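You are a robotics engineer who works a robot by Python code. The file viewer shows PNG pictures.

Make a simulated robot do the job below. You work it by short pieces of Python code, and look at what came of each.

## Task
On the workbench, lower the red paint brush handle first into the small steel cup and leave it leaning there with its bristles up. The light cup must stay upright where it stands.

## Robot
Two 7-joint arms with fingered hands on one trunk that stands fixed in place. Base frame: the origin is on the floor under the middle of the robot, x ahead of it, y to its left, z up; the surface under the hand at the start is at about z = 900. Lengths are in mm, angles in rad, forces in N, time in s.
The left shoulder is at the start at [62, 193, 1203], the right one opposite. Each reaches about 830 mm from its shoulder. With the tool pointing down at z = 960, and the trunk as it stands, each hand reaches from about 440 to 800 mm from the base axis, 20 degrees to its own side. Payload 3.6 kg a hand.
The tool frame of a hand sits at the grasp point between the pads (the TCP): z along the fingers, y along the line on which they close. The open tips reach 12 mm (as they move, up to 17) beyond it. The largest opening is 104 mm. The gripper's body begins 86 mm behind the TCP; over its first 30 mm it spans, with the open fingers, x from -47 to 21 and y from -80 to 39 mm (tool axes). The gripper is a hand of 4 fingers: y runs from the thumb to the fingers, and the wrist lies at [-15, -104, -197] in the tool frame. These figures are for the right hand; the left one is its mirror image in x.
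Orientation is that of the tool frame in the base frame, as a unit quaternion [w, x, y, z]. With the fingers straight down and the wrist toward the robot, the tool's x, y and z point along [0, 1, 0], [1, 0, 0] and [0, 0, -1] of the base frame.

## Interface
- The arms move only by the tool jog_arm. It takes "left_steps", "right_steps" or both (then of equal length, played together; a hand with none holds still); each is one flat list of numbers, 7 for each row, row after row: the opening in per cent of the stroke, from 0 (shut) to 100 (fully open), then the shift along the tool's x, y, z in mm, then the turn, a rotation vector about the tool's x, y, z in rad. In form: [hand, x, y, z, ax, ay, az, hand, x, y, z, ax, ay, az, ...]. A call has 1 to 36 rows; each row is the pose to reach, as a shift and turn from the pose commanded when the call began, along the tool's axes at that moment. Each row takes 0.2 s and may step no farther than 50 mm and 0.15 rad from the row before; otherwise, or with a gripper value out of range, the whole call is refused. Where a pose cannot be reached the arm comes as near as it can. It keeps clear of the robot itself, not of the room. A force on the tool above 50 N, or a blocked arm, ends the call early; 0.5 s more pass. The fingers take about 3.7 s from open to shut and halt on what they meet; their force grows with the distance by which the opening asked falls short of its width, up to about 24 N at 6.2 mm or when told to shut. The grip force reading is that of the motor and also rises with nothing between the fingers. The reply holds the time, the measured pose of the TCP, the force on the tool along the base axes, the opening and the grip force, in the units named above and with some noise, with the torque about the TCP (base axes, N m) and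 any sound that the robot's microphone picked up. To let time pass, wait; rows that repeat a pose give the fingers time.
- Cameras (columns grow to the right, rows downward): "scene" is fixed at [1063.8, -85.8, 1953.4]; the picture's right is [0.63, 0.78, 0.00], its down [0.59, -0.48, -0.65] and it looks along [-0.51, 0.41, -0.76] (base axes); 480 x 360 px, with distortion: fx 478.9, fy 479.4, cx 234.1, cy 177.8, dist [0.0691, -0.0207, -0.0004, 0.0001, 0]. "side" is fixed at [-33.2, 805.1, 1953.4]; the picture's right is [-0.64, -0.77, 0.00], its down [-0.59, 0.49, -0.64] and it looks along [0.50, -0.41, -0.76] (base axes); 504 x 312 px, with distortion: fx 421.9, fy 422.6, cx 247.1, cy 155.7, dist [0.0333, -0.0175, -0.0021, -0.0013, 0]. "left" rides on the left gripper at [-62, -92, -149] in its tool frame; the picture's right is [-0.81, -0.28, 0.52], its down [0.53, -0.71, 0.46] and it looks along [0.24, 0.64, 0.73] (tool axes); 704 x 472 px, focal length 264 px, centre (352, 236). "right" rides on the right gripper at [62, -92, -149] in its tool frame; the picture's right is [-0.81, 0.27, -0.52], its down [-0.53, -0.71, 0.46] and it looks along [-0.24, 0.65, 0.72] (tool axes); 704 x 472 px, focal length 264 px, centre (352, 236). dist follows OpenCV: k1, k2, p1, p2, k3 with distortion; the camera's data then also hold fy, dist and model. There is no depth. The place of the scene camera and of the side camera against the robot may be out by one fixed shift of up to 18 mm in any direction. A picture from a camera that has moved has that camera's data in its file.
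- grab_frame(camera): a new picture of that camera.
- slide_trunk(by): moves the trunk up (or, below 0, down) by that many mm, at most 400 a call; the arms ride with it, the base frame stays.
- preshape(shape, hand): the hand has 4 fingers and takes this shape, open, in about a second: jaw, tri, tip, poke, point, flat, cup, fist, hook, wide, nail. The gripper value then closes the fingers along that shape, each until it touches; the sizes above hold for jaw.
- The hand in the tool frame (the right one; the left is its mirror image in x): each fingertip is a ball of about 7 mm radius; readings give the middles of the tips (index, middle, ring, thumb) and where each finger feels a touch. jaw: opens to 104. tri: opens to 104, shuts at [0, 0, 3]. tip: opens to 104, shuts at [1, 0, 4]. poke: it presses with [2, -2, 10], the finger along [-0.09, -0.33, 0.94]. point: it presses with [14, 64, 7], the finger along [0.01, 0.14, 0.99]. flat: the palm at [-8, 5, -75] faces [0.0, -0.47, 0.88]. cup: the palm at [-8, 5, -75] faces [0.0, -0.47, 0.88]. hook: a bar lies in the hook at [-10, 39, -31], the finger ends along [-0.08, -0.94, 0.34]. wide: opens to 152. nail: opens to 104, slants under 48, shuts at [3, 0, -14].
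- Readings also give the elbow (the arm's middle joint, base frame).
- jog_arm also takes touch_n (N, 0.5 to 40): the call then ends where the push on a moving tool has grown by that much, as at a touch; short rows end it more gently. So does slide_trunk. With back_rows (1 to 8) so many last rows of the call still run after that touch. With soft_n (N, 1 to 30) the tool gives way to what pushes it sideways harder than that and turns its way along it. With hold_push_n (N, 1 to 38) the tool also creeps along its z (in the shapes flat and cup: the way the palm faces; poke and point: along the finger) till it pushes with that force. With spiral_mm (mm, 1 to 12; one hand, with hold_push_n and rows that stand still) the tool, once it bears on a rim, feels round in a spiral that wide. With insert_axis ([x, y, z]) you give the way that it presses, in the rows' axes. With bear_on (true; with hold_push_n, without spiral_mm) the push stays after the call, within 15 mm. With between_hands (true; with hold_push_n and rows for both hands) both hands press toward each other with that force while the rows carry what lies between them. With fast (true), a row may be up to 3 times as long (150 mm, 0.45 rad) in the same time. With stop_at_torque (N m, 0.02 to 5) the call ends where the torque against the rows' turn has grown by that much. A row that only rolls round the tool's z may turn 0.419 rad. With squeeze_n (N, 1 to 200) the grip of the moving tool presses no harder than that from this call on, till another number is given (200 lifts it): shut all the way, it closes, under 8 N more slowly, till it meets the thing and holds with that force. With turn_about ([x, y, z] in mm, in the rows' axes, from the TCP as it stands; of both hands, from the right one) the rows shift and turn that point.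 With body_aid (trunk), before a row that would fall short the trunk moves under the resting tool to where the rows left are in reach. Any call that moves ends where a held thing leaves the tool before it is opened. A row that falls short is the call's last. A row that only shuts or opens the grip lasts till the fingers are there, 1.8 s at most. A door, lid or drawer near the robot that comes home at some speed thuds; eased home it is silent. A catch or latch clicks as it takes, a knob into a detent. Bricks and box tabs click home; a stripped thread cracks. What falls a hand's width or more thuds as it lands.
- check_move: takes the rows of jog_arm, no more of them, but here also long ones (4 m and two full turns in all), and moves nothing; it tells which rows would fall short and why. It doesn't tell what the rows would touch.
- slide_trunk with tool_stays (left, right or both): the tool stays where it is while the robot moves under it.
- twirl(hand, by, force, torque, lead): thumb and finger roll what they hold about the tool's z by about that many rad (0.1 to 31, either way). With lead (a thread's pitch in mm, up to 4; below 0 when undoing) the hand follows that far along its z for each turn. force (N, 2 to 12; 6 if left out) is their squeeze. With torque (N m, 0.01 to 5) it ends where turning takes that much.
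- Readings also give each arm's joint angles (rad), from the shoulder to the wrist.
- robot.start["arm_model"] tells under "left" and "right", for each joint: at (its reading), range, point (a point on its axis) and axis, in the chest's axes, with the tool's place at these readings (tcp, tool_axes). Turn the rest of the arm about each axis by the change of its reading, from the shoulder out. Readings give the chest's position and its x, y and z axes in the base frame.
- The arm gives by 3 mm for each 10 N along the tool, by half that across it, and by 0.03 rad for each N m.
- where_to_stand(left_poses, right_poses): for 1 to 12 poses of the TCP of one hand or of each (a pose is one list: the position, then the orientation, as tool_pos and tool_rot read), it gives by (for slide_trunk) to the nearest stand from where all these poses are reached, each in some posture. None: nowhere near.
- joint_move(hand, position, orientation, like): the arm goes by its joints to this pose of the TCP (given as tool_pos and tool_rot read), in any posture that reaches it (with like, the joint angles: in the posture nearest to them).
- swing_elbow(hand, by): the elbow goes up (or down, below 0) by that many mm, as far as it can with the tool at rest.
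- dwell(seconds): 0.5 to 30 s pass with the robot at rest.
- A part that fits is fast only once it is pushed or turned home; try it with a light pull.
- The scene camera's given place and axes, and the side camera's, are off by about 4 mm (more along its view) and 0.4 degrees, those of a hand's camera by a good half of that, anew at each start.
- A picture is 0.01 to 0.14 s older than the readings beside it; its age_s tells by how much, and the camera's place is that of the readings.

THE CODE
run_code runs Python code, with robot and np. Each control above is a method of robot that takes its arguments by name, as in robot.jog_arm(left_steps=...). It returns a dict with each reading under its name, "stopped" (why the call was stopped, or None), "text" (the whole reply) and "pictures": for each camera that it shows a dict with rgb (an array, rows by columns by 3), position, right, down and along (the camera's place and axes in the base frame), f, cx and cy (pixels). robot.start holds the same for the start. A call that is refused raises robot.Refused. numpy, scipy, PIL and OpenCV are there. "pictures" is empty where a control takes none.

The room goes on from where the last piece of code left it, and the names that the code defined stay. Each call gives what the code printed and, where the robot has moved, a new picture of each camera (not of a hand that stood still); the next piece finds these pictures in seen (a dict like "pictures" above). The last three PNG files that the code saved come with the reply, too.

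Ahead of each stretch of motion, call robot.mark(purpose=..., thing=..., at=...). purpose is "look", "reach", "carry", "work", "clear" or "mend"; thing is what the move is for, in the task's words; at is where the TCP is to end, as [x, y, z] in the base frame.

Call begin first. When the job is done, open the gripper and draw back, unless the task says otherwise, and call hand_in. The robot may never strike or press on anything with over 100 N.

Request:
begin()

```text
The code runs in /workdir/runs/start0.
time: 0.0
left_tool_pos: [373.3, 467.5, 1226.5]
left_tool_rot: [0.001, 0.707, 0.708, 0.001]
left_contact_force: [-0.2, -0.3, 0.3]
left_moment: [0.04, 0.01, 0.01]
left_opening: 103.7
left_grip_force: 0.0
left_shape: jaw
left_fingertips: [[-6.5, 57.6, 3.4], [11.0, 58.6, 4.4], [27.8, 60.8, -0.3], [-0.6, -58.6, 1.8]]
left_joint angles: [1.194, 1.972, -0.305, 1.803, 1.929, -1.312, 0.105]
left_elbow: [3.9, 485.8, 1302.9]
right_tool_pos: [479.0, 73.1, 1230.6]
right_tool_rot: [0.0, 0.707, 0.707, 0.0]
right_contact_force: [-0.3, 0.1, 0.0]
right_moment: [-0.03, 0.01, 0.02]
right_opening: 103.8
right_grip_force: 0.1
right_shape: jaw
right_fingertips: [[6.1, 57.5, 3.0], [-10.5, 58.9, 3.5], [-28.2, 59.7, 0.3], [0.2, -58.6, 1.4]]
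right_joint angles: [2.463, 0.169, -1.365, 1.606, -1.758, 1.747, -1.742]
right_elbow: [337.3, -214.2, 1346.8]
trunk travel left (down, up): [-434.0, 102.0]
chest position: [44.3, 0.3, 1210.9]
chest axes: [[0.9055, 0.0, -0.4242], [0.0, 1.0, 0.0], [0.4242, 0.0, 0.9055]]
at 0 s; pictures: scene, right, left, side
```

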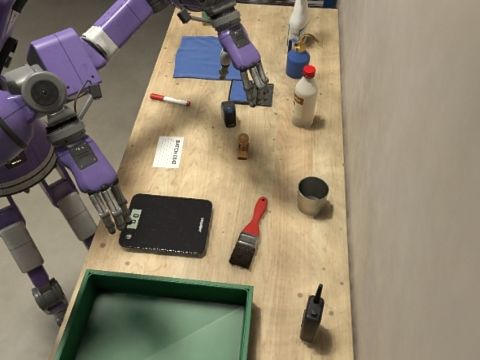

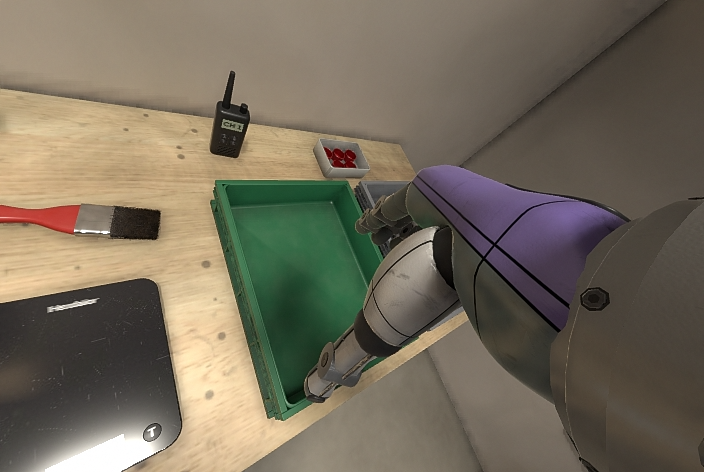

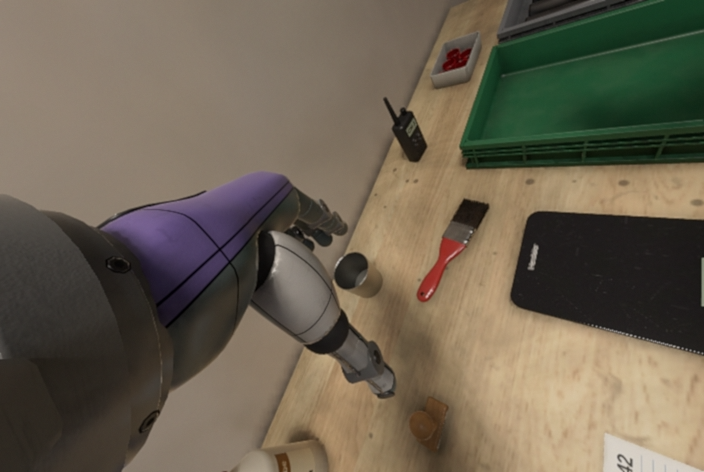

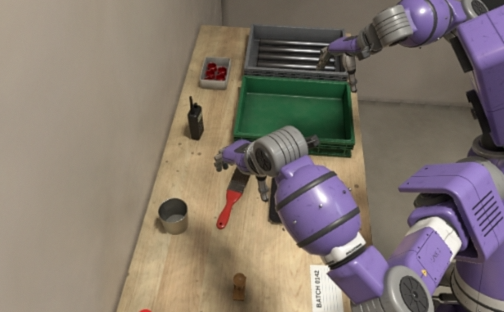

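```python
import numpy as np, cv2, json
from PIL import Image
S=robot.start
print(S.keys())
for k,v in S.items():
    if k not in('pictures',): print(k, v)
for c,p in S['pictures'].items():
    print(c,{k:(v if k!='rgb' else v.shape) for k,v in p.items()})
def crop(p,box,sc,name):
    im=Image.fromarray(p['rgb']).crop(box)
    im=im.resize((im.width*sc,im.height*sc),Image.BICUBIC); im.save(name)
crop(S['pictures']['scene'],(210,160,350,280),7,'a.png')
crop(S['pictures']['side'],(140,150,280,250),7,'b.png')
crop(S['pictures']['left'],(320,180,520,320),5,'c.png')
```

```text
dict_keys(['stopped', 'text', 'time', 'left_tool_pos', 'left_tool_rot', 'left_contact_force', 'left_moment', 'left_opening', 'left_grip_force', 'left_shape', 'left_fingertips', 'left_joint angles', 'left_elbow', 'right_tool_pos', 'right_tool_rot', 'right_contact_force', 'right_moment', 'right_opening', 'right_grip_force', 'right_shape', 'right_fingertips', 'right_joint angles', 'right_elbow', 'trunk travel left (down, up)', 'chest position', 'chest axes', 'pictures', 'arm_model'])
stopped None
text time: 0.0
left_tool_pos: [373.3, 467.5, 1226.5]
left_tool_rot: [0.001, 0.707, 0.708, 0.001]
left_contact_force: [-0.2, -0.3, 0.3]
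left_moment: [0.04, 0.01, 0.01]
left_opening: 103.7
left_grip_force: 0.0
left_shape: jaw
left_fingertips: [[-6.5, 57.6, 3.4], [11.0, 58.6, 4.4], [27.8, 60.8, -0.3], [-0.6, -58.6, 1.8]]
left_joint angles: [1.194, 1.972, -0.305, 1.803, 1.929, -1.312, 0.105]
left_elbow: [3.9, 485.8, 1302.9]
right_tool_pos: [479.0, 73.1, 1230.6]
right_tool_rot: [0.0, 0.707, 0.707, 0.0]
right_contact_force: [-0.3, 0.1, 0.0]
right_moment: [-0.03, 0.01, 0.02]
right_opening: 103.8
right_grip_force: 0.1
right_shape: jaw
right_fingertips: [[6.1, 57.5, 3.0], [-10.5, 58.9, 3.5], [-28.2, 59.7, 0.3], [0.2, -58.6, 1.4]]
right_joint angles: [2.463, 0.169, -1.365, 1.606, -1.758, 1.747, -1.742]
right_elbow: [337.3, -214.2, 1346.8]
trunk travel left (down, up): [-434.0, 102.0]
chest position: [44.3, 0.3, 1210.9]
chest axes: [[0.9055, 0.0, -0.4242], [0.0, 1.0, 0.0], [0.4242, 0.0, 0.9055]]
time 0.0
left_tool_pos [373.3, 467.5, 1226.5]
left_tool_rot [0.001, 0.707, 0.708, 0.001]
left_contact_force [-0.2, -0.3, 0.3]
left_moment [0.04, 0.01, 0.01]
left_opening 103.7
left_grip_force 0.0
left_shape jaw
left_fingertips [[-6.5, 57.6, 3.4], [11.0, 58.6, 4.4], [27.8, 60.8, -0.3], [-0.6, -58.6, 1.8]]
left_joint angles [1.194, 1.972, -0.305, 1.803, 1.929, -1.312, 0.105]
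left_elbow [3.9, 485.8, 1302.9]
right_tool_pos [479.0, 73.1, 1230.6]
right_tool_rot [0.0, 0.707, 0.707, 0.0]
right_contact_force [-0.3, 0.1, 0.0]
right_moment [-0.03, 0.01, 0.02]
right_opening 103.8
right_grip_force 0.1
right_shape jaw
right_fingertips [[6.1, 57.5, 3.0], [-10.5, 58.9, 3.5], [-28.2, 59.7, 0.3], [0.2, -58.6, 1.4]]
right_joint angles [2.463, 0.169, -1.365, 1.606, -1.758, 1.747, -1.742]
right_elbow [337.3, -214.2, 1346.8]
trunk travel left (down, up) [-434.0, 102.0]
chest position [44.3, 0.3, 1210.9]
chest axes [[0.9055, 0.0, -0.4242], [0.0, 1.0, 0.0], [0.4242, 0.0, 0.9055]]
arm_model {'left': {'at': [1.1945, 1.97275, -0.30508, 1.80362, 1.92824, -1.31249, 0.10402], 'range': [[-1.15192, 2.96706], [-0.40143, 2.56563], [-2.56563, 2.56563], [0.03491, 2.51327], [-2.86234, 2.86234], [-2.00713, 2.00713], [-3.00197, 3.00197]], 'point': [[20.0, 124.6, 0.0], [20.0, 192.6, 0.0], [-14.1, 278.7, 13.5], [-75.8, 483.2, 67.8], [-19.8, 501.0, 144.5], [112.4, 481.8, 287.7], [161.0, 481.9, 262.0]], 'axis': [[0.0, -1.0, 0.0], [0.3674, 0.0, 0.9301], [0.3639, -0.9203, -0.1437], [0.7061, 0.3732, -0.6018], [-0.6751, 0.0981, -0.7312], [-0.0467, -0.9948, -0.0903], [-0.8843, -0.0008, 0.4669]], 'slides': [False, False, False, False, False, False, False], 'tcp': [290.8, 466.9, 153.6], 'tool_axes': [[-0.0018, 1.0, -0.0016], [0.9051, 0.0023, 0.4252], [0.4252, -0.0007, -0.9051]]}, 'right': {'at': [2.46318, 0.16965, -1.36485, 1.6057, -1.75702, 1.74725, -1.74184], 'range': [[-1.15192, 2.96706], [-0.40143, 2.56563], [-2.56563, 2.56563], [0.03491, 2.51327], [-2.86234, 2.86234], [-2.00713, 2.00713], [-3.00197, 3.00197]], 'point': [[20.0, -124.6, 0.0], [20.0, -192.6, 0.0], [77.9, -208.4, 71.8], [211.4, -217.1, 246.9], [222.2, -131.7, 290.7], [207.1, 58.3, 335.8], [255.8, 58.3, 310.1]], 'axis': [[0.0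, -1.0, 0.0], [0.7785, 0.0, -0.6276], [0.6186, -0.1688, 0.7674], [-0.7838, -0.2016, 0.5874], [-0.0771, 0.9701, 0.23], [-0.4606, 0.1699, -0.8712], [0.8841, 0.0001, -0.4673]], 'slides': [False, False, False, False, False, False, False], 'tcp': [385.5, 73.3, 201.6], 'tool_axes': [[-0.0002, 1.0, -0.0002], [0.9053, 0.0003, 0.4248], [0.4248, -0.0001, -0.9053]]}}
scene {'position': array([1063.8,  -85.8, 1953.4]), 'right': array([0.6259, 0.7799, 0.    ]), 'down': array([ 0.593 , -0.4759, -0.6495]), 'along': array([-0.5065,  0.4065, -0.7604]), 'f': 478.9, 'cx': 234.1, 'cy': 177.8, 'fy': 479.4, 'dist': array([ 0.0691, -0.0207, -0.0004,  0.0001,  0.    ]), 'model': 'radial', 'age_s': 0.089, 'rgb': (360, 480, 3)}
right {'position': array([ 386.2,  133.2, 1380.2]), 'right': array([ 0.2759, -0.8101,  0.5173]), 'down': array([-0.7122, -0.5337, -0.456 ]), 'along': array([ 0.6455, -0.2426, -0.7243]), 'f': 263.6, 'cx': 352.0, 'cy': 236.0, 'age_s': 0.027, 'rgb': (472, 704, 3)}
left {'position': array([ 281.9,  405.7, 1375.5]), 'right': array([-0.2713, -0.8124, -0.5163]), 'down': array([-0.7152,  0.5291, -0.4568]), 'along': array([ 0.6442,  0.2453, -0.7244]), 'f': 263.6, 'cx': 352.0, 'cy': 236.0, 'age_s': 0.051, 'rgb': (472, 704, 3)}
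side {'position': array([ -33.2,  805.1, 1953.4]), 'right': array([-0.6358, -0.7719,  0.    ]), 'down': array([-0.5903,  0.4862, -0.6443]), 'along': array([ 0.4973, -0.4096, -0.7648]), 'f': 421.9, 'cx': 247.1, 'cy': 155.7, 'fy': 422.6, 'dist': array([ 0.0333, -0.0175, -0.0021, -0.0013,  0.    ]), 'model': 'radial', 'age_s': 0.098, 'rgb': (312, 504, 3)}
at 0 s; pictures: a.png, b.png, c.png
```

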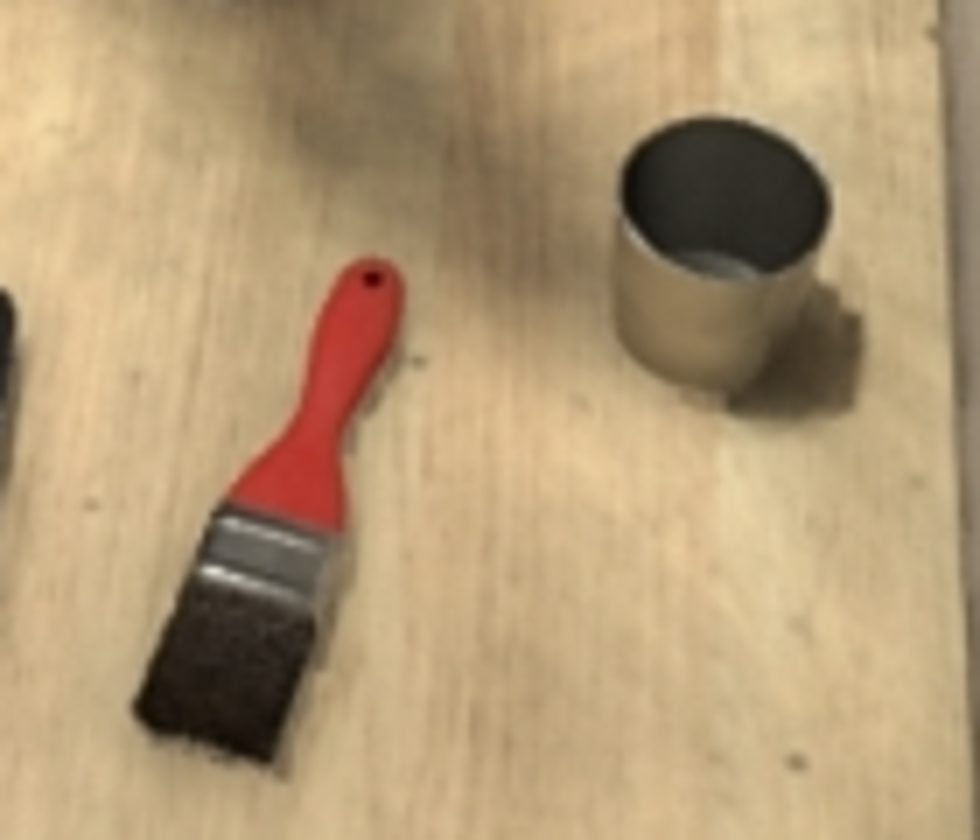

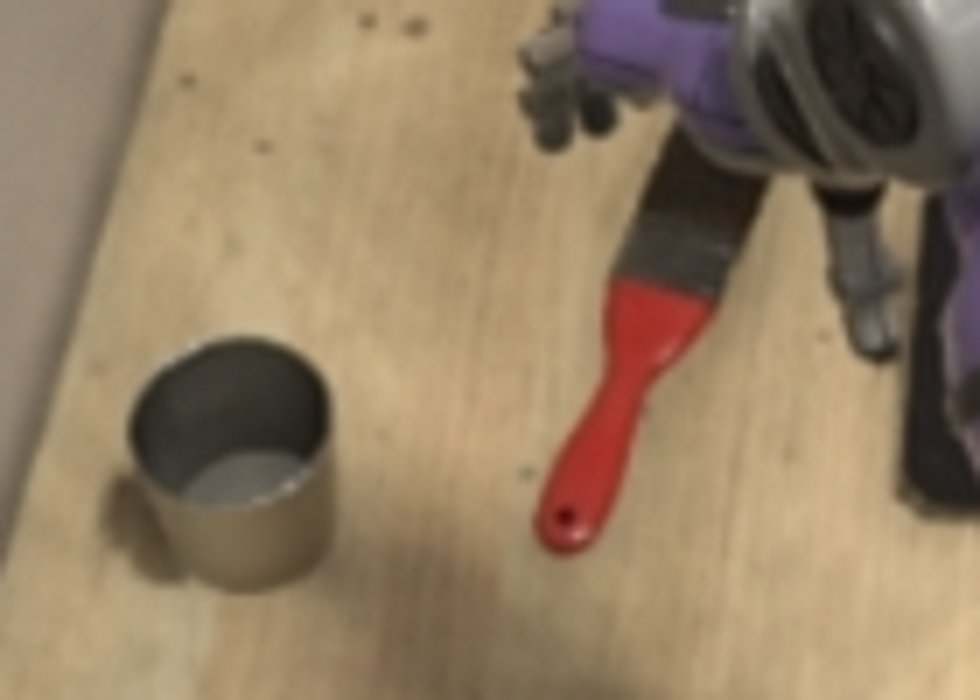

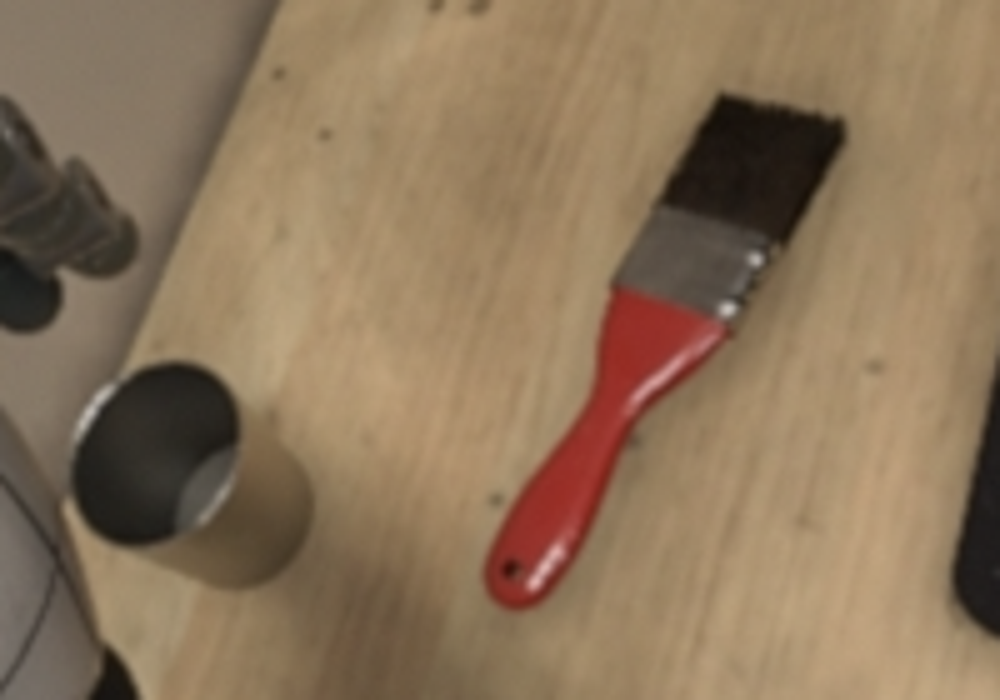

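```python
from scipy.spatial.transform import Rotation as Rot, Slerp
from scipy.optimize import least_squares
np.set_printoptions(precision=3,suppress=True,linewidth=150)
def ray(p,uv):
    fx=p['f'];fy=p.get('fy',fx)
    if 'dist' in p:
        K=np.array([[fx,0,p['cx']],[0,fy,p['cy']],[0,0,1]])
        x,y=cv2.undistortPoints(np.array([[uv]],float),K,np.array(p['dist'],float))[0,0]
    else: x=(uv[0]-p['cx'])/fx;y=(uv[1]-p['cy'])/fy
    d=np.array(p['right'])*x+np.array(p['down'])*y+np.array(p['along'])
    return np.array(p['position'],float),d/np.linalg.norm(d)
def onz(p,uv,z):
    o,d=ray(p,uv);return o+d*(z-o[2])/d[2]
def proj(p,X):
    X=np.atleast_2d(X)-p['position']
    c=np.stack([X@p['right'],X@p['down'],X@p['along']],1)
    x=c[:,0]/c[:,2];y=c[:,1]/c[:,2]
    if 'dist' in p:
        k1,k2,p1,p2,k3=p['dist'];r2=x*x+y*y;s=1+k1*r2+k2*r2**2+k3*r2**3
        x,y=x*s+2*p1*x*y+p2*(r2+2*x*x),y*s+p1*(r2+2*y*y)+2*p2*x*y
    return np.stack([p['cx']+p['f']*x,p['cy']+p.get('fy',p['f'])*y],1)
def tri(obs):
    A=np.zeros((3,3));b=np.zeros(3);R=[ray(p,uv) for p,uv in obs]
    for o,d in R:
        M=np.eye(3)-np.outer(d,d);A+=M;b+=M@o
    X=np.linalg.solve(A,b)
    return X,[round(float(np.linalg.norm(np.cross(X-o,d))),1) for o,d in R]
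def avg(cam,n=6):
    ps=[]
    for i in range(n):
        r=robot.grab_frame(camera=cam)
        ps.append(r['pictures'][cam])
    p=dict(ps[-1]);p['rgb']=np.mean([q['rgb'].astype(float) for q in ps],0).round().astype(np.uint8)
    for k in ('position','right','down','along'): p[k]=np.mean([q[k] for q in ps],0)
    return p
P0={c:avg(c) for c in ('scene','side','left','right')}
sc=lambda x,y:(210+x/7-.5,160+y/7-.5)
sd=lambda x,y:(140+x/7-.5,150+y/7-.5)
lf=lambda x,y:(320+x/5-.5,180+y/5-.5)
A,B,L,Rr=P0['scene'],P0['side'],P0['left'],P0['right']
print('hole',tri([(A,sc(372,277)),(B,sd(566,517)),(L,lf(512,570))]))
print('knot',tri([(A,sc(418,360)),(B,sd(527,472)),(L,lf(496,498))]))
print('cup top',tri([(A,sc(725,198)),(B,sd(231,422)),(L,lf(156,453))]))
print('ferrule corner +x',tri([(A,sc(343,533)),(B,sd(612,278)),(L,lf(615,287))]))
print('ferrule corner -x',tri([(A,sc(227,499)),(B,sd(716,300)),(L,lf(727,322))]))
print('knot2',tri([(A,sc(796,762)),(B,sd(263,147)),(L,lf(325,134))]))
crop(Rr,(0,160,200,280),6,'a.png')
crop(A,(0,0,480,360),3,'b.png')
crop(B,(0,0,504,312),3,'c.png')
```

```text
hole (array([484.862, 473.903, 926.367]), [3.4, 6.1, 7.7])
knot (array([518.973, 468.851, 912.259]), [3.2, 6.2, 7.7])
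cup top (array([571.285, 567.86 , 982.688]), [4.9, 7.3, 9.2])
ferrule corner +x (array([566.358, 388.781, 923.604]), [3.7, 7.4, 8.6])
ferrule corner -x (array([528.678, 363.614, 926.18 ]), [4.6, 7.4, 8.5])
knot2 (array([731.997, 458.857, 907.384]), [2.4, 7.5, 8.0])
at 0 s; pictures: a.png, b.png, c.png
```

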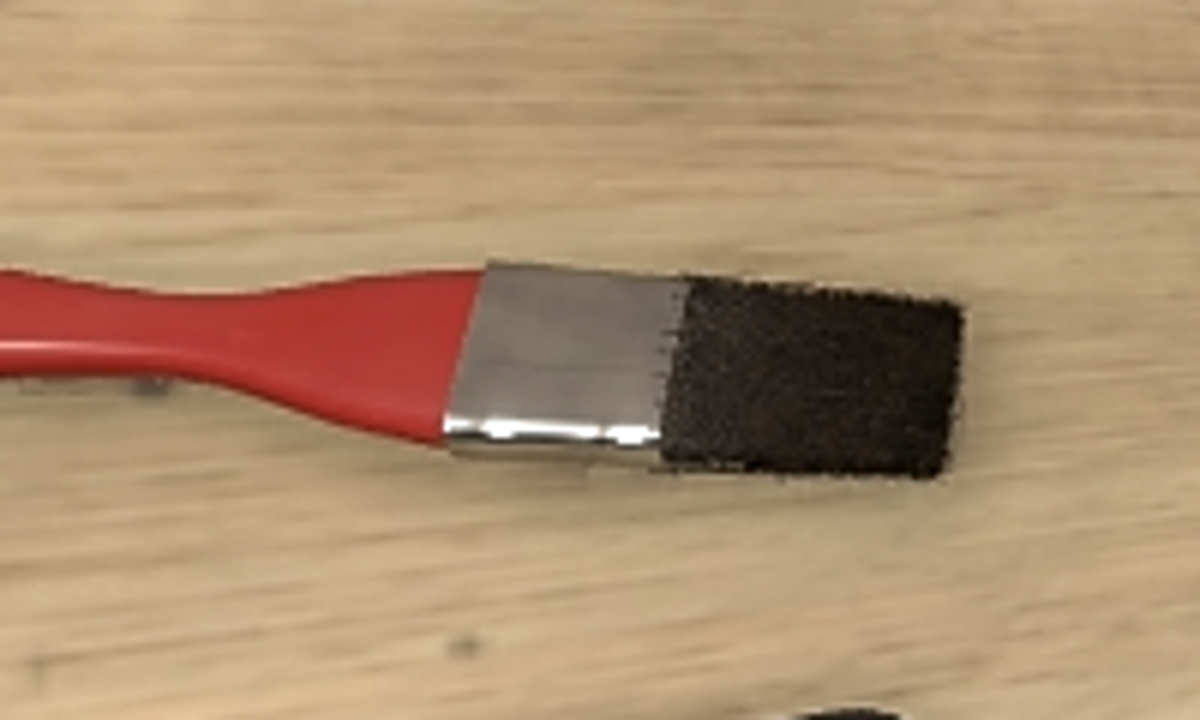

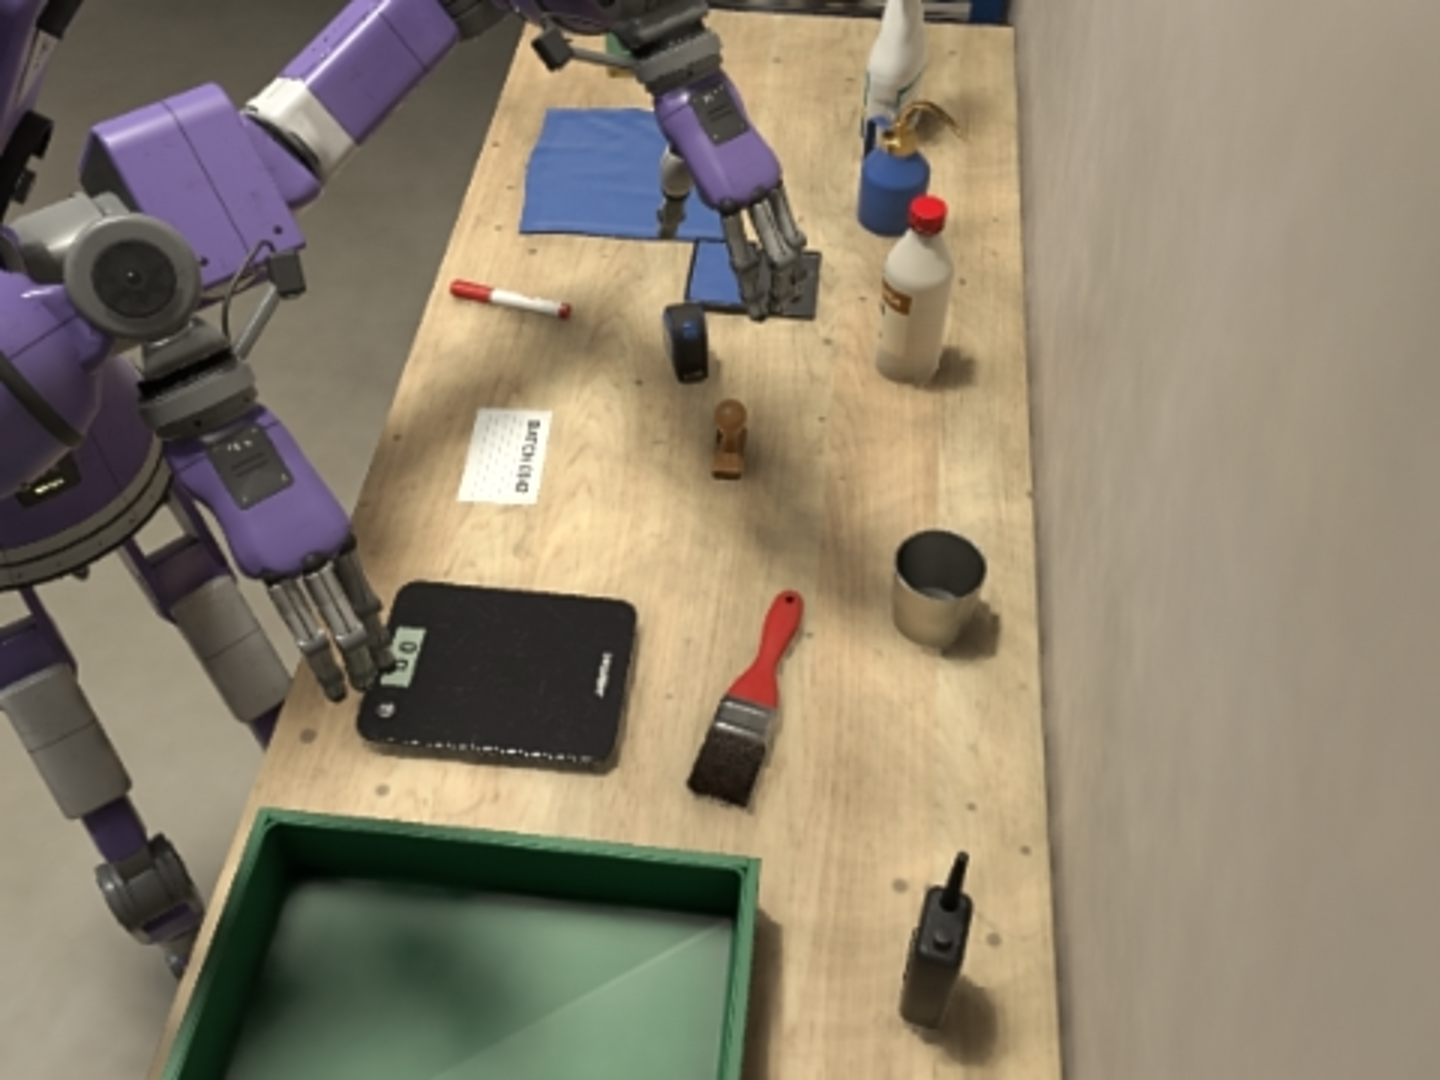

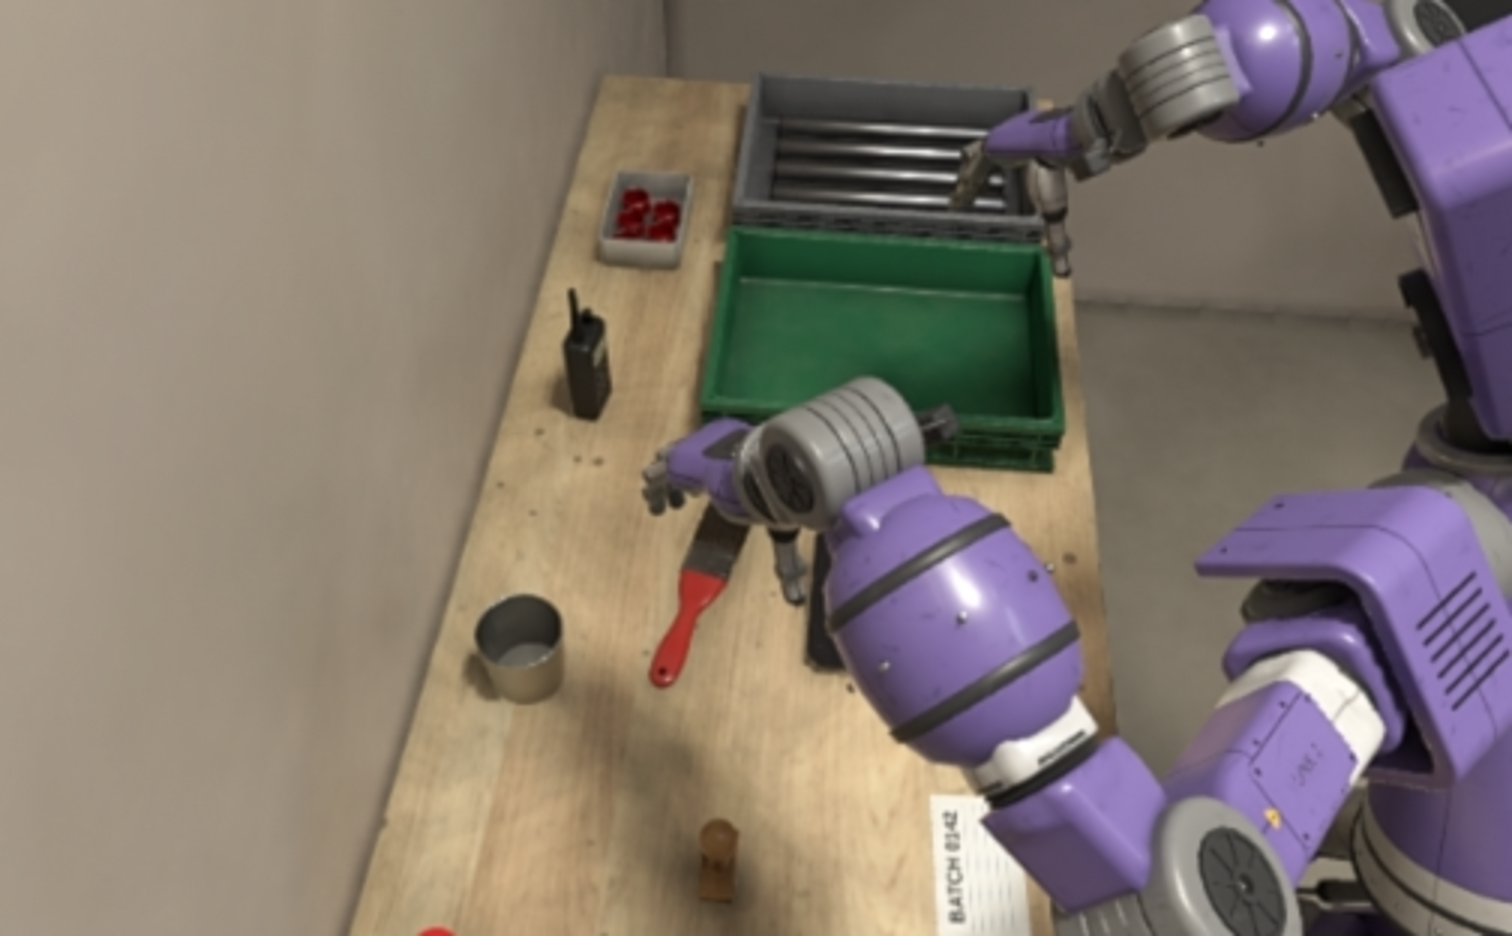

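```python
crop(Rr,(0,60,352,300),4,'a.png')
crop(L,(320,100,704,360),4,'b.png')
crop(Rr,(0,240,352,472),4,'c.png')
```

```text
at 0 s; pictures: a.png, b.png, c.png
```

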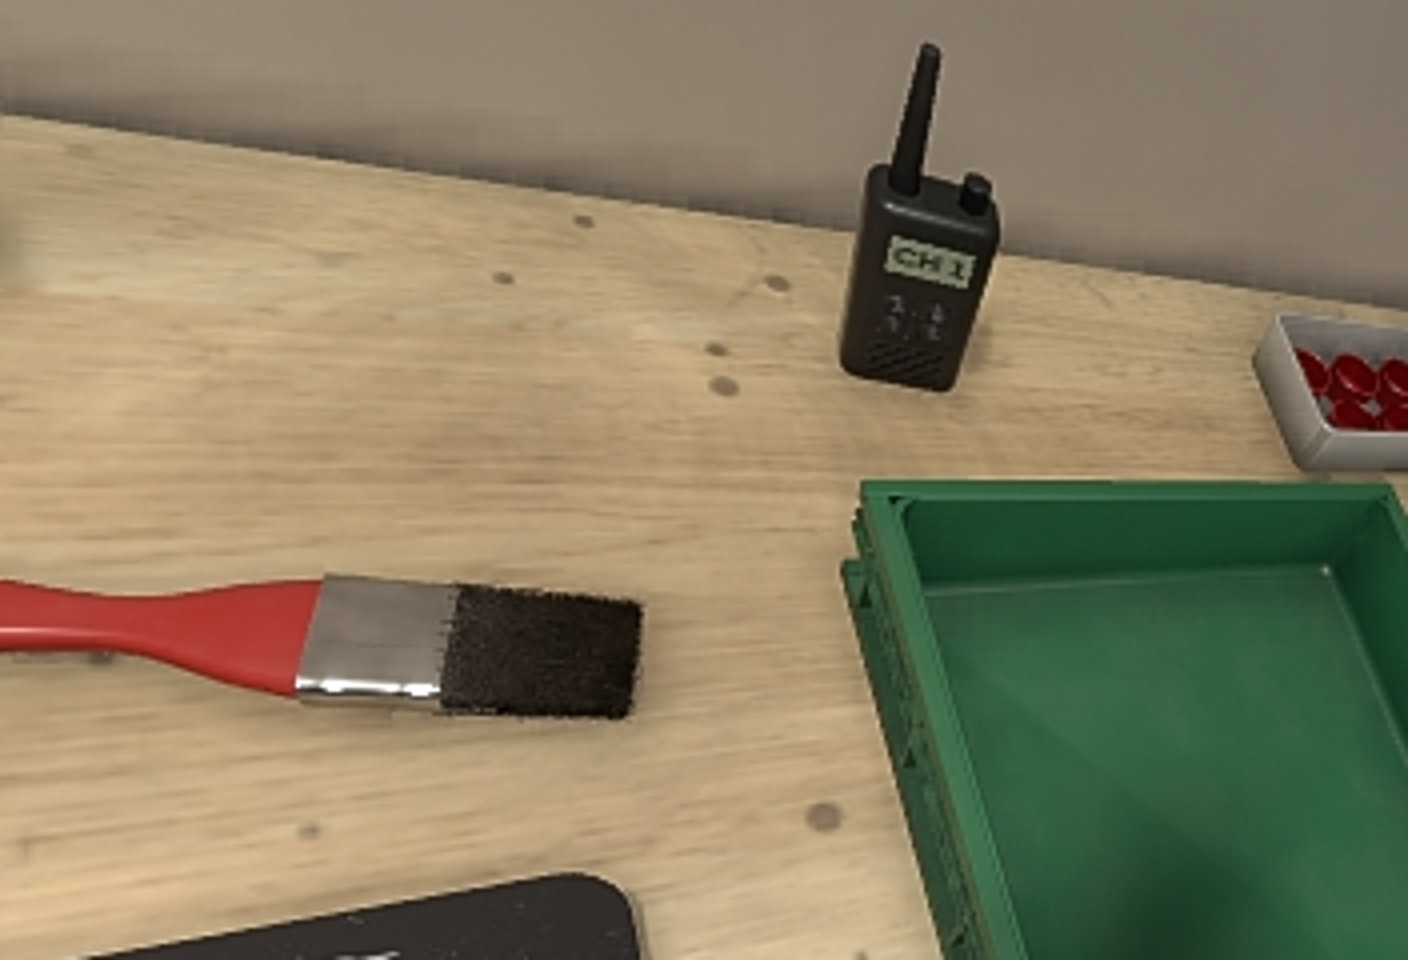

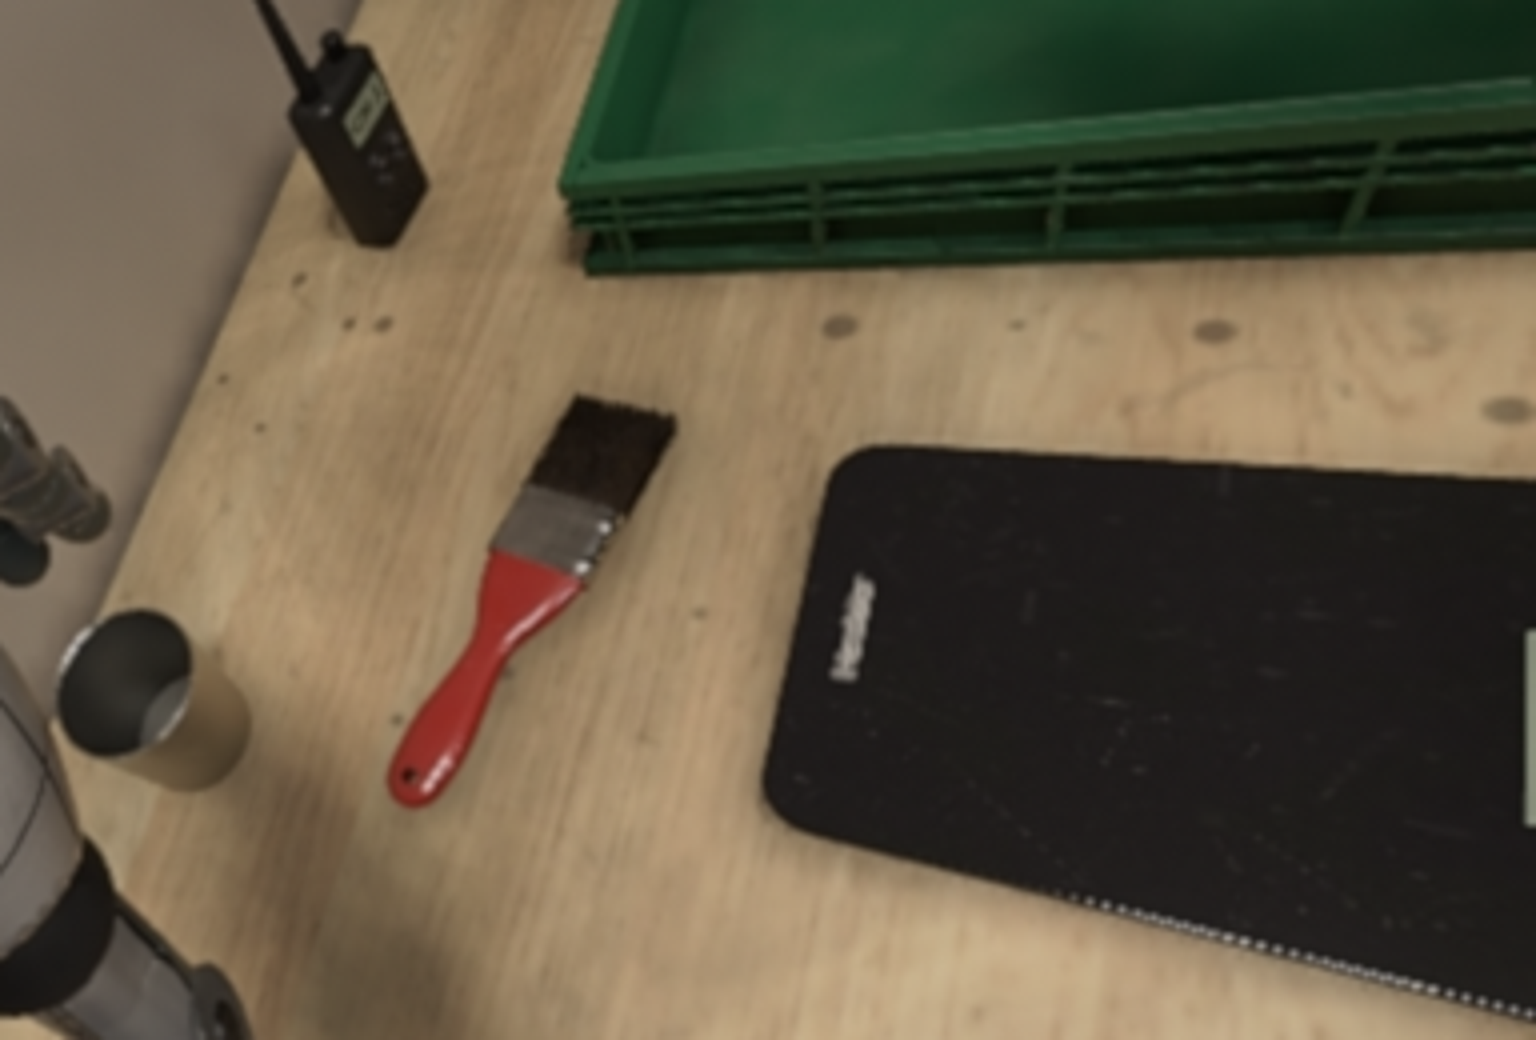

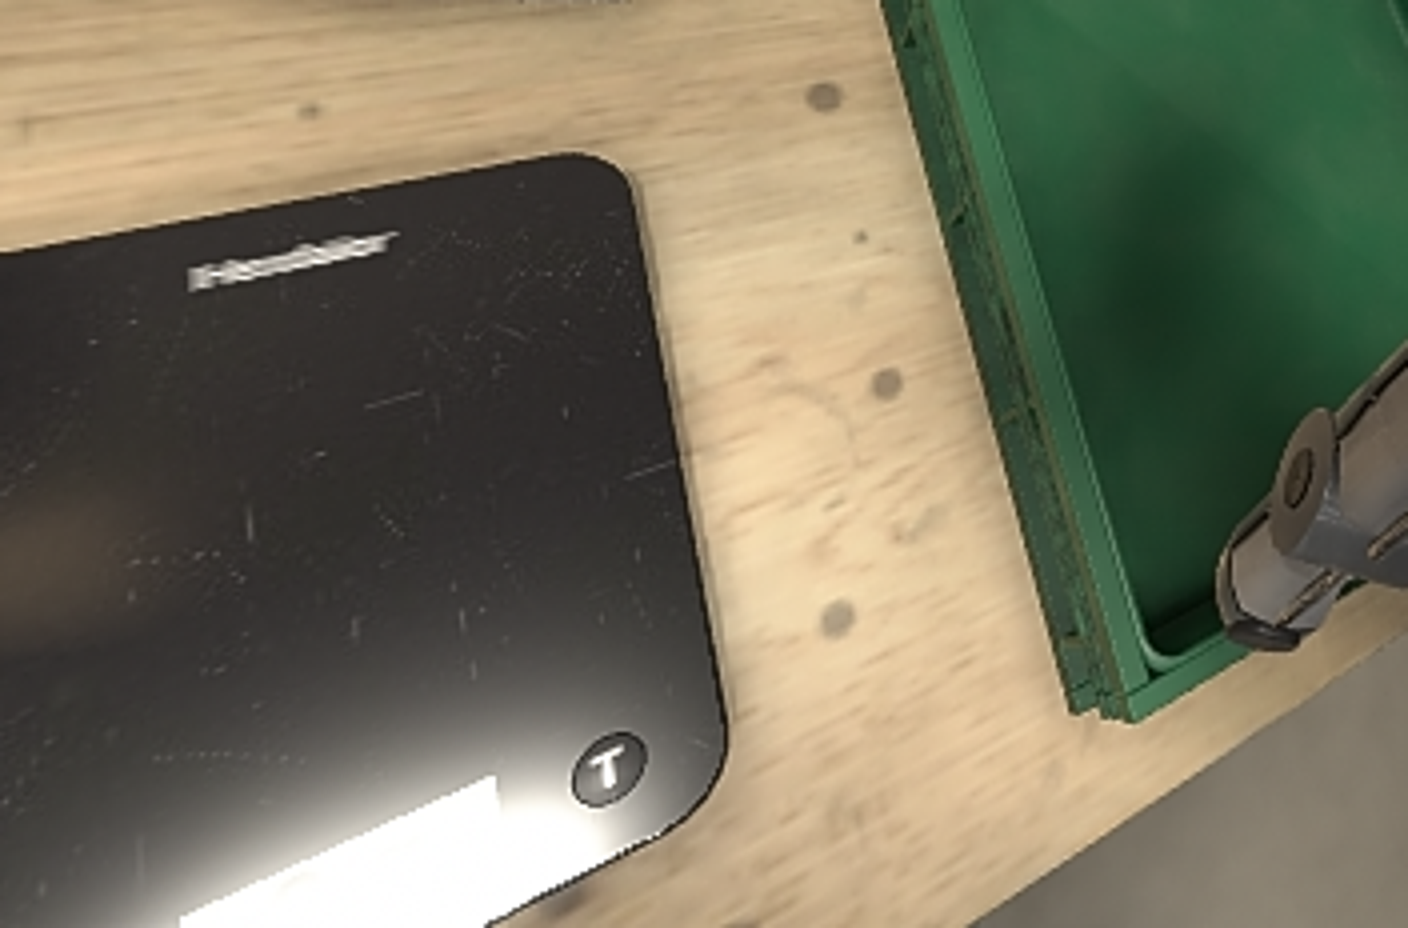

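```python
ra=lambda x,y:(x/4-.5,60+y/4-.5)
rc=lambda x,y:(x/4-.5,240+y/4-.5)
lb=lambda x,y:(320+x/4-.5,100+y/4-.5)
s3=lambda x,y:(x/3-.5,y/3-.5)
def refine(p,uv,r=3):
    g=cv2.cvtColor(p['rgb'],cv2.COLOR_RGB2GRAY).astype(float)
    u,v=uv
    for it in range(5):
        x0,y0=int(round(u)),int(round(v));R=r+2
        w=g[y0-R:y0+R+1,x0-R:x0+R+1];yy,xx=np.mgrid[y0-R:y0+R+1,x0-R:x0+R+1]
        bg=np.median(w); d=np.clip(bg-w,0,None)*(((xx-u)**2+(yy-v)**2)<=r*r)
        d=np.clip(d-0.3*d.max(),0,None)
        u,v=(d*xx).sum()/d.sum(),(d*yy).sum()/d.sum()
    return (u,v)
pts={
 'k1':dict(right=ra(503,278),left=lb(260,428),scene=s3(971,806),side=sd(263,147)),
 'k2':dict(right=ra(584,221),left=lb(223,379),scene=s3(1025,850),side=sd(186,80)),
 'k3':dict(right=ra(776,283),left=lb(299,279),scene=s3(993,939),side=s3(539,431)),
 'k4':dict(right=ra(716,348),left=lb(349,323),side=sd(368,21)),
 'k5':dict(right=ra(722,386),left=lb(383,324),scene=s3(899,885),side=sd(415,25)),
 'k6':dict(right=rc(823,97),left=lb(840,326)),
 'k7':dict(right=rc(886,383),left=lb(1215,331)),
 'k8':dict(right=rc(837,618),left=lb(1506,410),scene=s3(382,790)),
 'k9':dict(right=rc(309,110),left=lb(699,613),scene=sc(91,504)),
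 'k10':dict(left=lb(397,719),scene=sc(418,360),side=sd(527,472)),
 'k11':dict(right=rc(860,237),left=lb(1017,325)),
 'k12':dict(scene=s3(308,736),side=s3(1069,558)),
}
for k,o in pts.items():
    for c in o:
        if k in('k6','k7','k8') and c in('left','right'): continue
        n=refine(P0[c],o[c],2); 
        if np.hypot(n[0]-o[c][0],n[1]-o[c][1])<0.8: o[c]=n
free={
 'hole':dict(scene=sc(372,277),side=sd(566,517),left=lf(512,570)),
 'ant':dict(right=ra(931,47),scene=s3(963,855),side=s3(571,291)),
 'crate':dict(right=ra(862,481),left=lb(559,187),scene=s3(760,858)),
 'T':dict(right=rc(609,768),scene=s3(386,710)),
}
cams=['scene','side','left','right']
def corr(p,dp,dr):
    q=dict(p);R=Rot.from_rotvec(dr)
    q['position']=np.array(p['position'])+dp
    for k in('right','down','along'): q[k]=R.apply(p[k])
    return q
names=list(pts);fn=list(free)
def BA(off):
    x0=[0]*3+[0]*24+[900]
    for k in names: c=list(pts[k])[0];x0+=list(onz(P0[c],pts[k][c],900)[:2])
    for k in fn: x0+=list(tri([(P0[c],u) for c,u in free[k].items()])[0])
    def unpack(x):
        C={c:corr(P0[c],x[3+6*i:6+6*i]+(x[:3] if i<2 else 0),x[6+6*i:9+6*i]) for i,c in enumerate(cams)}
        X={k:np.array([*x[28+2*i:30+2*i],x[27]]) for i,k in enumerate(names)}
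        o=28+2*len(names)
        X.update({k:x[o+3*i:o+3*i+3] for i,k in enumerate(fn)})
        return C,X
    def res(x):
        C,X=unpack(x);r=list(x[:3]/9)
        for i in range(4):
            s=1 if i<2 else .55
            r+=list(x[3+6*i:6+6*i]/(3*s))+list(x[6+6*i:9+6*i]/(0.0045*s))
        for k,o in {**pts,**free}.items():
            for c,u in o.items(): r+=list((proj(C[c],X[k])[0]-np.array(u)-off)/(0.25 if k in pts else 0.6))
        return np.array(r)
    s=least_squares(res,np.array(x0,float),x_scale='jac')
    cov=np.linalg.inv(s.jac.T@s.jac)
    print('off',off,'cost',s.cost,'z',s.x[27],np.sqrt(cov[27,27]),'shift',s.x[:3]);print(s.x[3:27].reshape(4,6))
    return unpack(s.x)
C0,X0=BA(0.0);print(X0)
C1,X1=BA(0.5);print(X1)
```

```text
off 0.0 cost 16.4371228699161 z 901.5242692327173 2.4952299594360716 shift [-11.115   3.736  -7.1  ]
[[-0.227 -0.311 -2.359 -0.002 -0.005  0.006]
 [-1.008  0.726  1.57  -0.001  0.002  0.001]
 [-2.116 -1.313  2.822 -0.002  0.001 -0.003]
 [ 2.49   1.188 -2.583 -0.001 -0.    -0.001]]
{'k1': array([726.193, 457.395, 901.524]), 'k2': array([780.218, 463.307, 901.524]), 'k3': array([816.89 , 389.435, 901.524]), 'k4': array([757.314, 379.426, 901.524]), 'k5': array([740.397, 363.582, 901.524]), 'k6': array([576.376, 201.96 , 901.524]), 'k7': array([488.025, 116.655, 901.524]), 'k8': array([414.556,  88.582, 901.524]), 'k9': array([487.765, 329.018, 901.524]), 'k10': array([513.426, 467.905, 901.524]), 'k11': array([532.51 , 156.285, 901.524]), 'k12': array([329.648,  66.619, 901.524]), 'hole': array([479.733, 472.848, 916.219]), 'ant': array([ 805.633,  332.217, 1086.05 ]), 'crate': array([682.528, 265.316, 974.84 ]), 'T': array([359.843, 126.778, 919.384])}
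off 0.5 cost 17.46269259136749 z 900.5079259582607 2.50021198772401 shift [-11.179   3.258  -6.794]
[[-0.48  -0.72  -2.484 -0.002 -0.004  0.006]
 [-0.763  1.082  1.729 -0.001  0.001  0.002]
 [-2.196 -1.444  3.241 -0.001  0.    -0.004]
 [ 2.571  1.334 -3.013 -0.001 -0.    -0.   ]]
{'k1': array([726.006, 456.882, 900.508]), 'k2': array([780.055, 462.76 , 900.508]), 'k3': array([816.746, 388.766, 900.508]), 'k4': array([757.151, 378.763, 900.508]), 'k5': array([740.233, 362.926, 900.508]), 'k6': array([576.202, 201.163, 900.508]), 'k7': array([487.827, 115.78 , 900.508]), 'k8': array([414.306,  87.724, 900.508]), 'k9': array([487.487, 328.523, 900.508]), 'k10': array([513.198, 467.48 , 900.508]), 'k11': array([532.327, 155.445, 900.508]), 'k12': array([329.183,  65.805, 900.508]), 'hole': array([479.506, 472.453, 915.215]), 'ant': array([ 805.467,  331.618, 1085.383]), 'crate': array([682.355, 264.603, 974.059]), 'T': array([359.553, 126.066, 918.502])}
at 0 s; pictures: none, as the robot has not moved
```

```python
from PIL import ImageDraw
def ortho(p,c,ex,ey,W,H,z,s=4):
    u,v=np.meshgrid((np.arange(W*s)+.5)/s-W/2,(np.arange(H*s)+.5)/s-H/2)
    X=np.array([c[0],c[1],z])+u[...,None]*ex-v[...,None]*ey
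    uv=proj(p,X.reshape(-1,3)).reshape(H*s,W*s,2).astype(np.float32)
    im=Image.fromarray(cv2.remap(p['rgb'],uv[...,0],uv[...,1],cv2.INTER_CUBIC))
    d=ImageDraw.Draw(im)
    for x in range(-(W//2)//10*10,W//2,10):
        for y in range(-(H//2)//10*10,H//2,10):
            px,py=(x+W/2)*s,(H/2-y)*s
            d.ellipse([px-1,py-1,px+1,py+1],fill=(0,255,255) if (x%50==0 or y==0) else (0,0,255))
        if x%20==0: d.text(((x+W/2)*s,2),str(x),fill=(0,0,0))
    return im
def stack(ims,name,vert=True):
    a=np.concatenate([np.array(i) for i in ims],0 if vert else 1);Image.fromarray(a).save(name)
f1=tri([(C0['scene'],sc(343,533)),(C0['side'],sd(612,278)),(C0['left'],lf(615,287)),(C0['right'],(488/6-.5,160+265/6-.5))]);
f2=tri([(C0['scene'],sc(227,499)),(C0['side'],sd(716,300)),(C0['left'],lf(727,322)),(C0['right'],(443/6-.5,160+430/6-.5))]);print(f1,f2)
fc=(f1[0]+f2[0])/2
b=fc-X0['hole'];b[2]=0;b/=np.linalg.norm(b);n=np.cross([0,0,1],b);print(fc,b,np.degrees(np.arctan2(b[1],b[0])))
stack([ortho(C0[c],fc,b,n,280,80,912) for c in cams],'a.png')
crop(A,(290,170,340,220),18,'b.png')
stack([Image.fromarray(B['rgb']).crop((150,190,200,240)).resize((800,800),Image.BICUBIC),Image.fromarray(L['rgb']).crop((333,250,383,300)).resize((800,800),Image.BICUBIC)],'c.png',False)
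```

```text
(array([561.712, 386.876, 915.221]), [1.5, 0.7, 1.2, 0.5]) (array([523.682, 361.555, 917.022]), [2.7, 1.7, 0.9, 0.9])
[542.697 374.215 916.122] [ 0.538 -0.843  0.   ] -57.44698213796754
at 0 s; pictures: a.png, b.png, c.png
```

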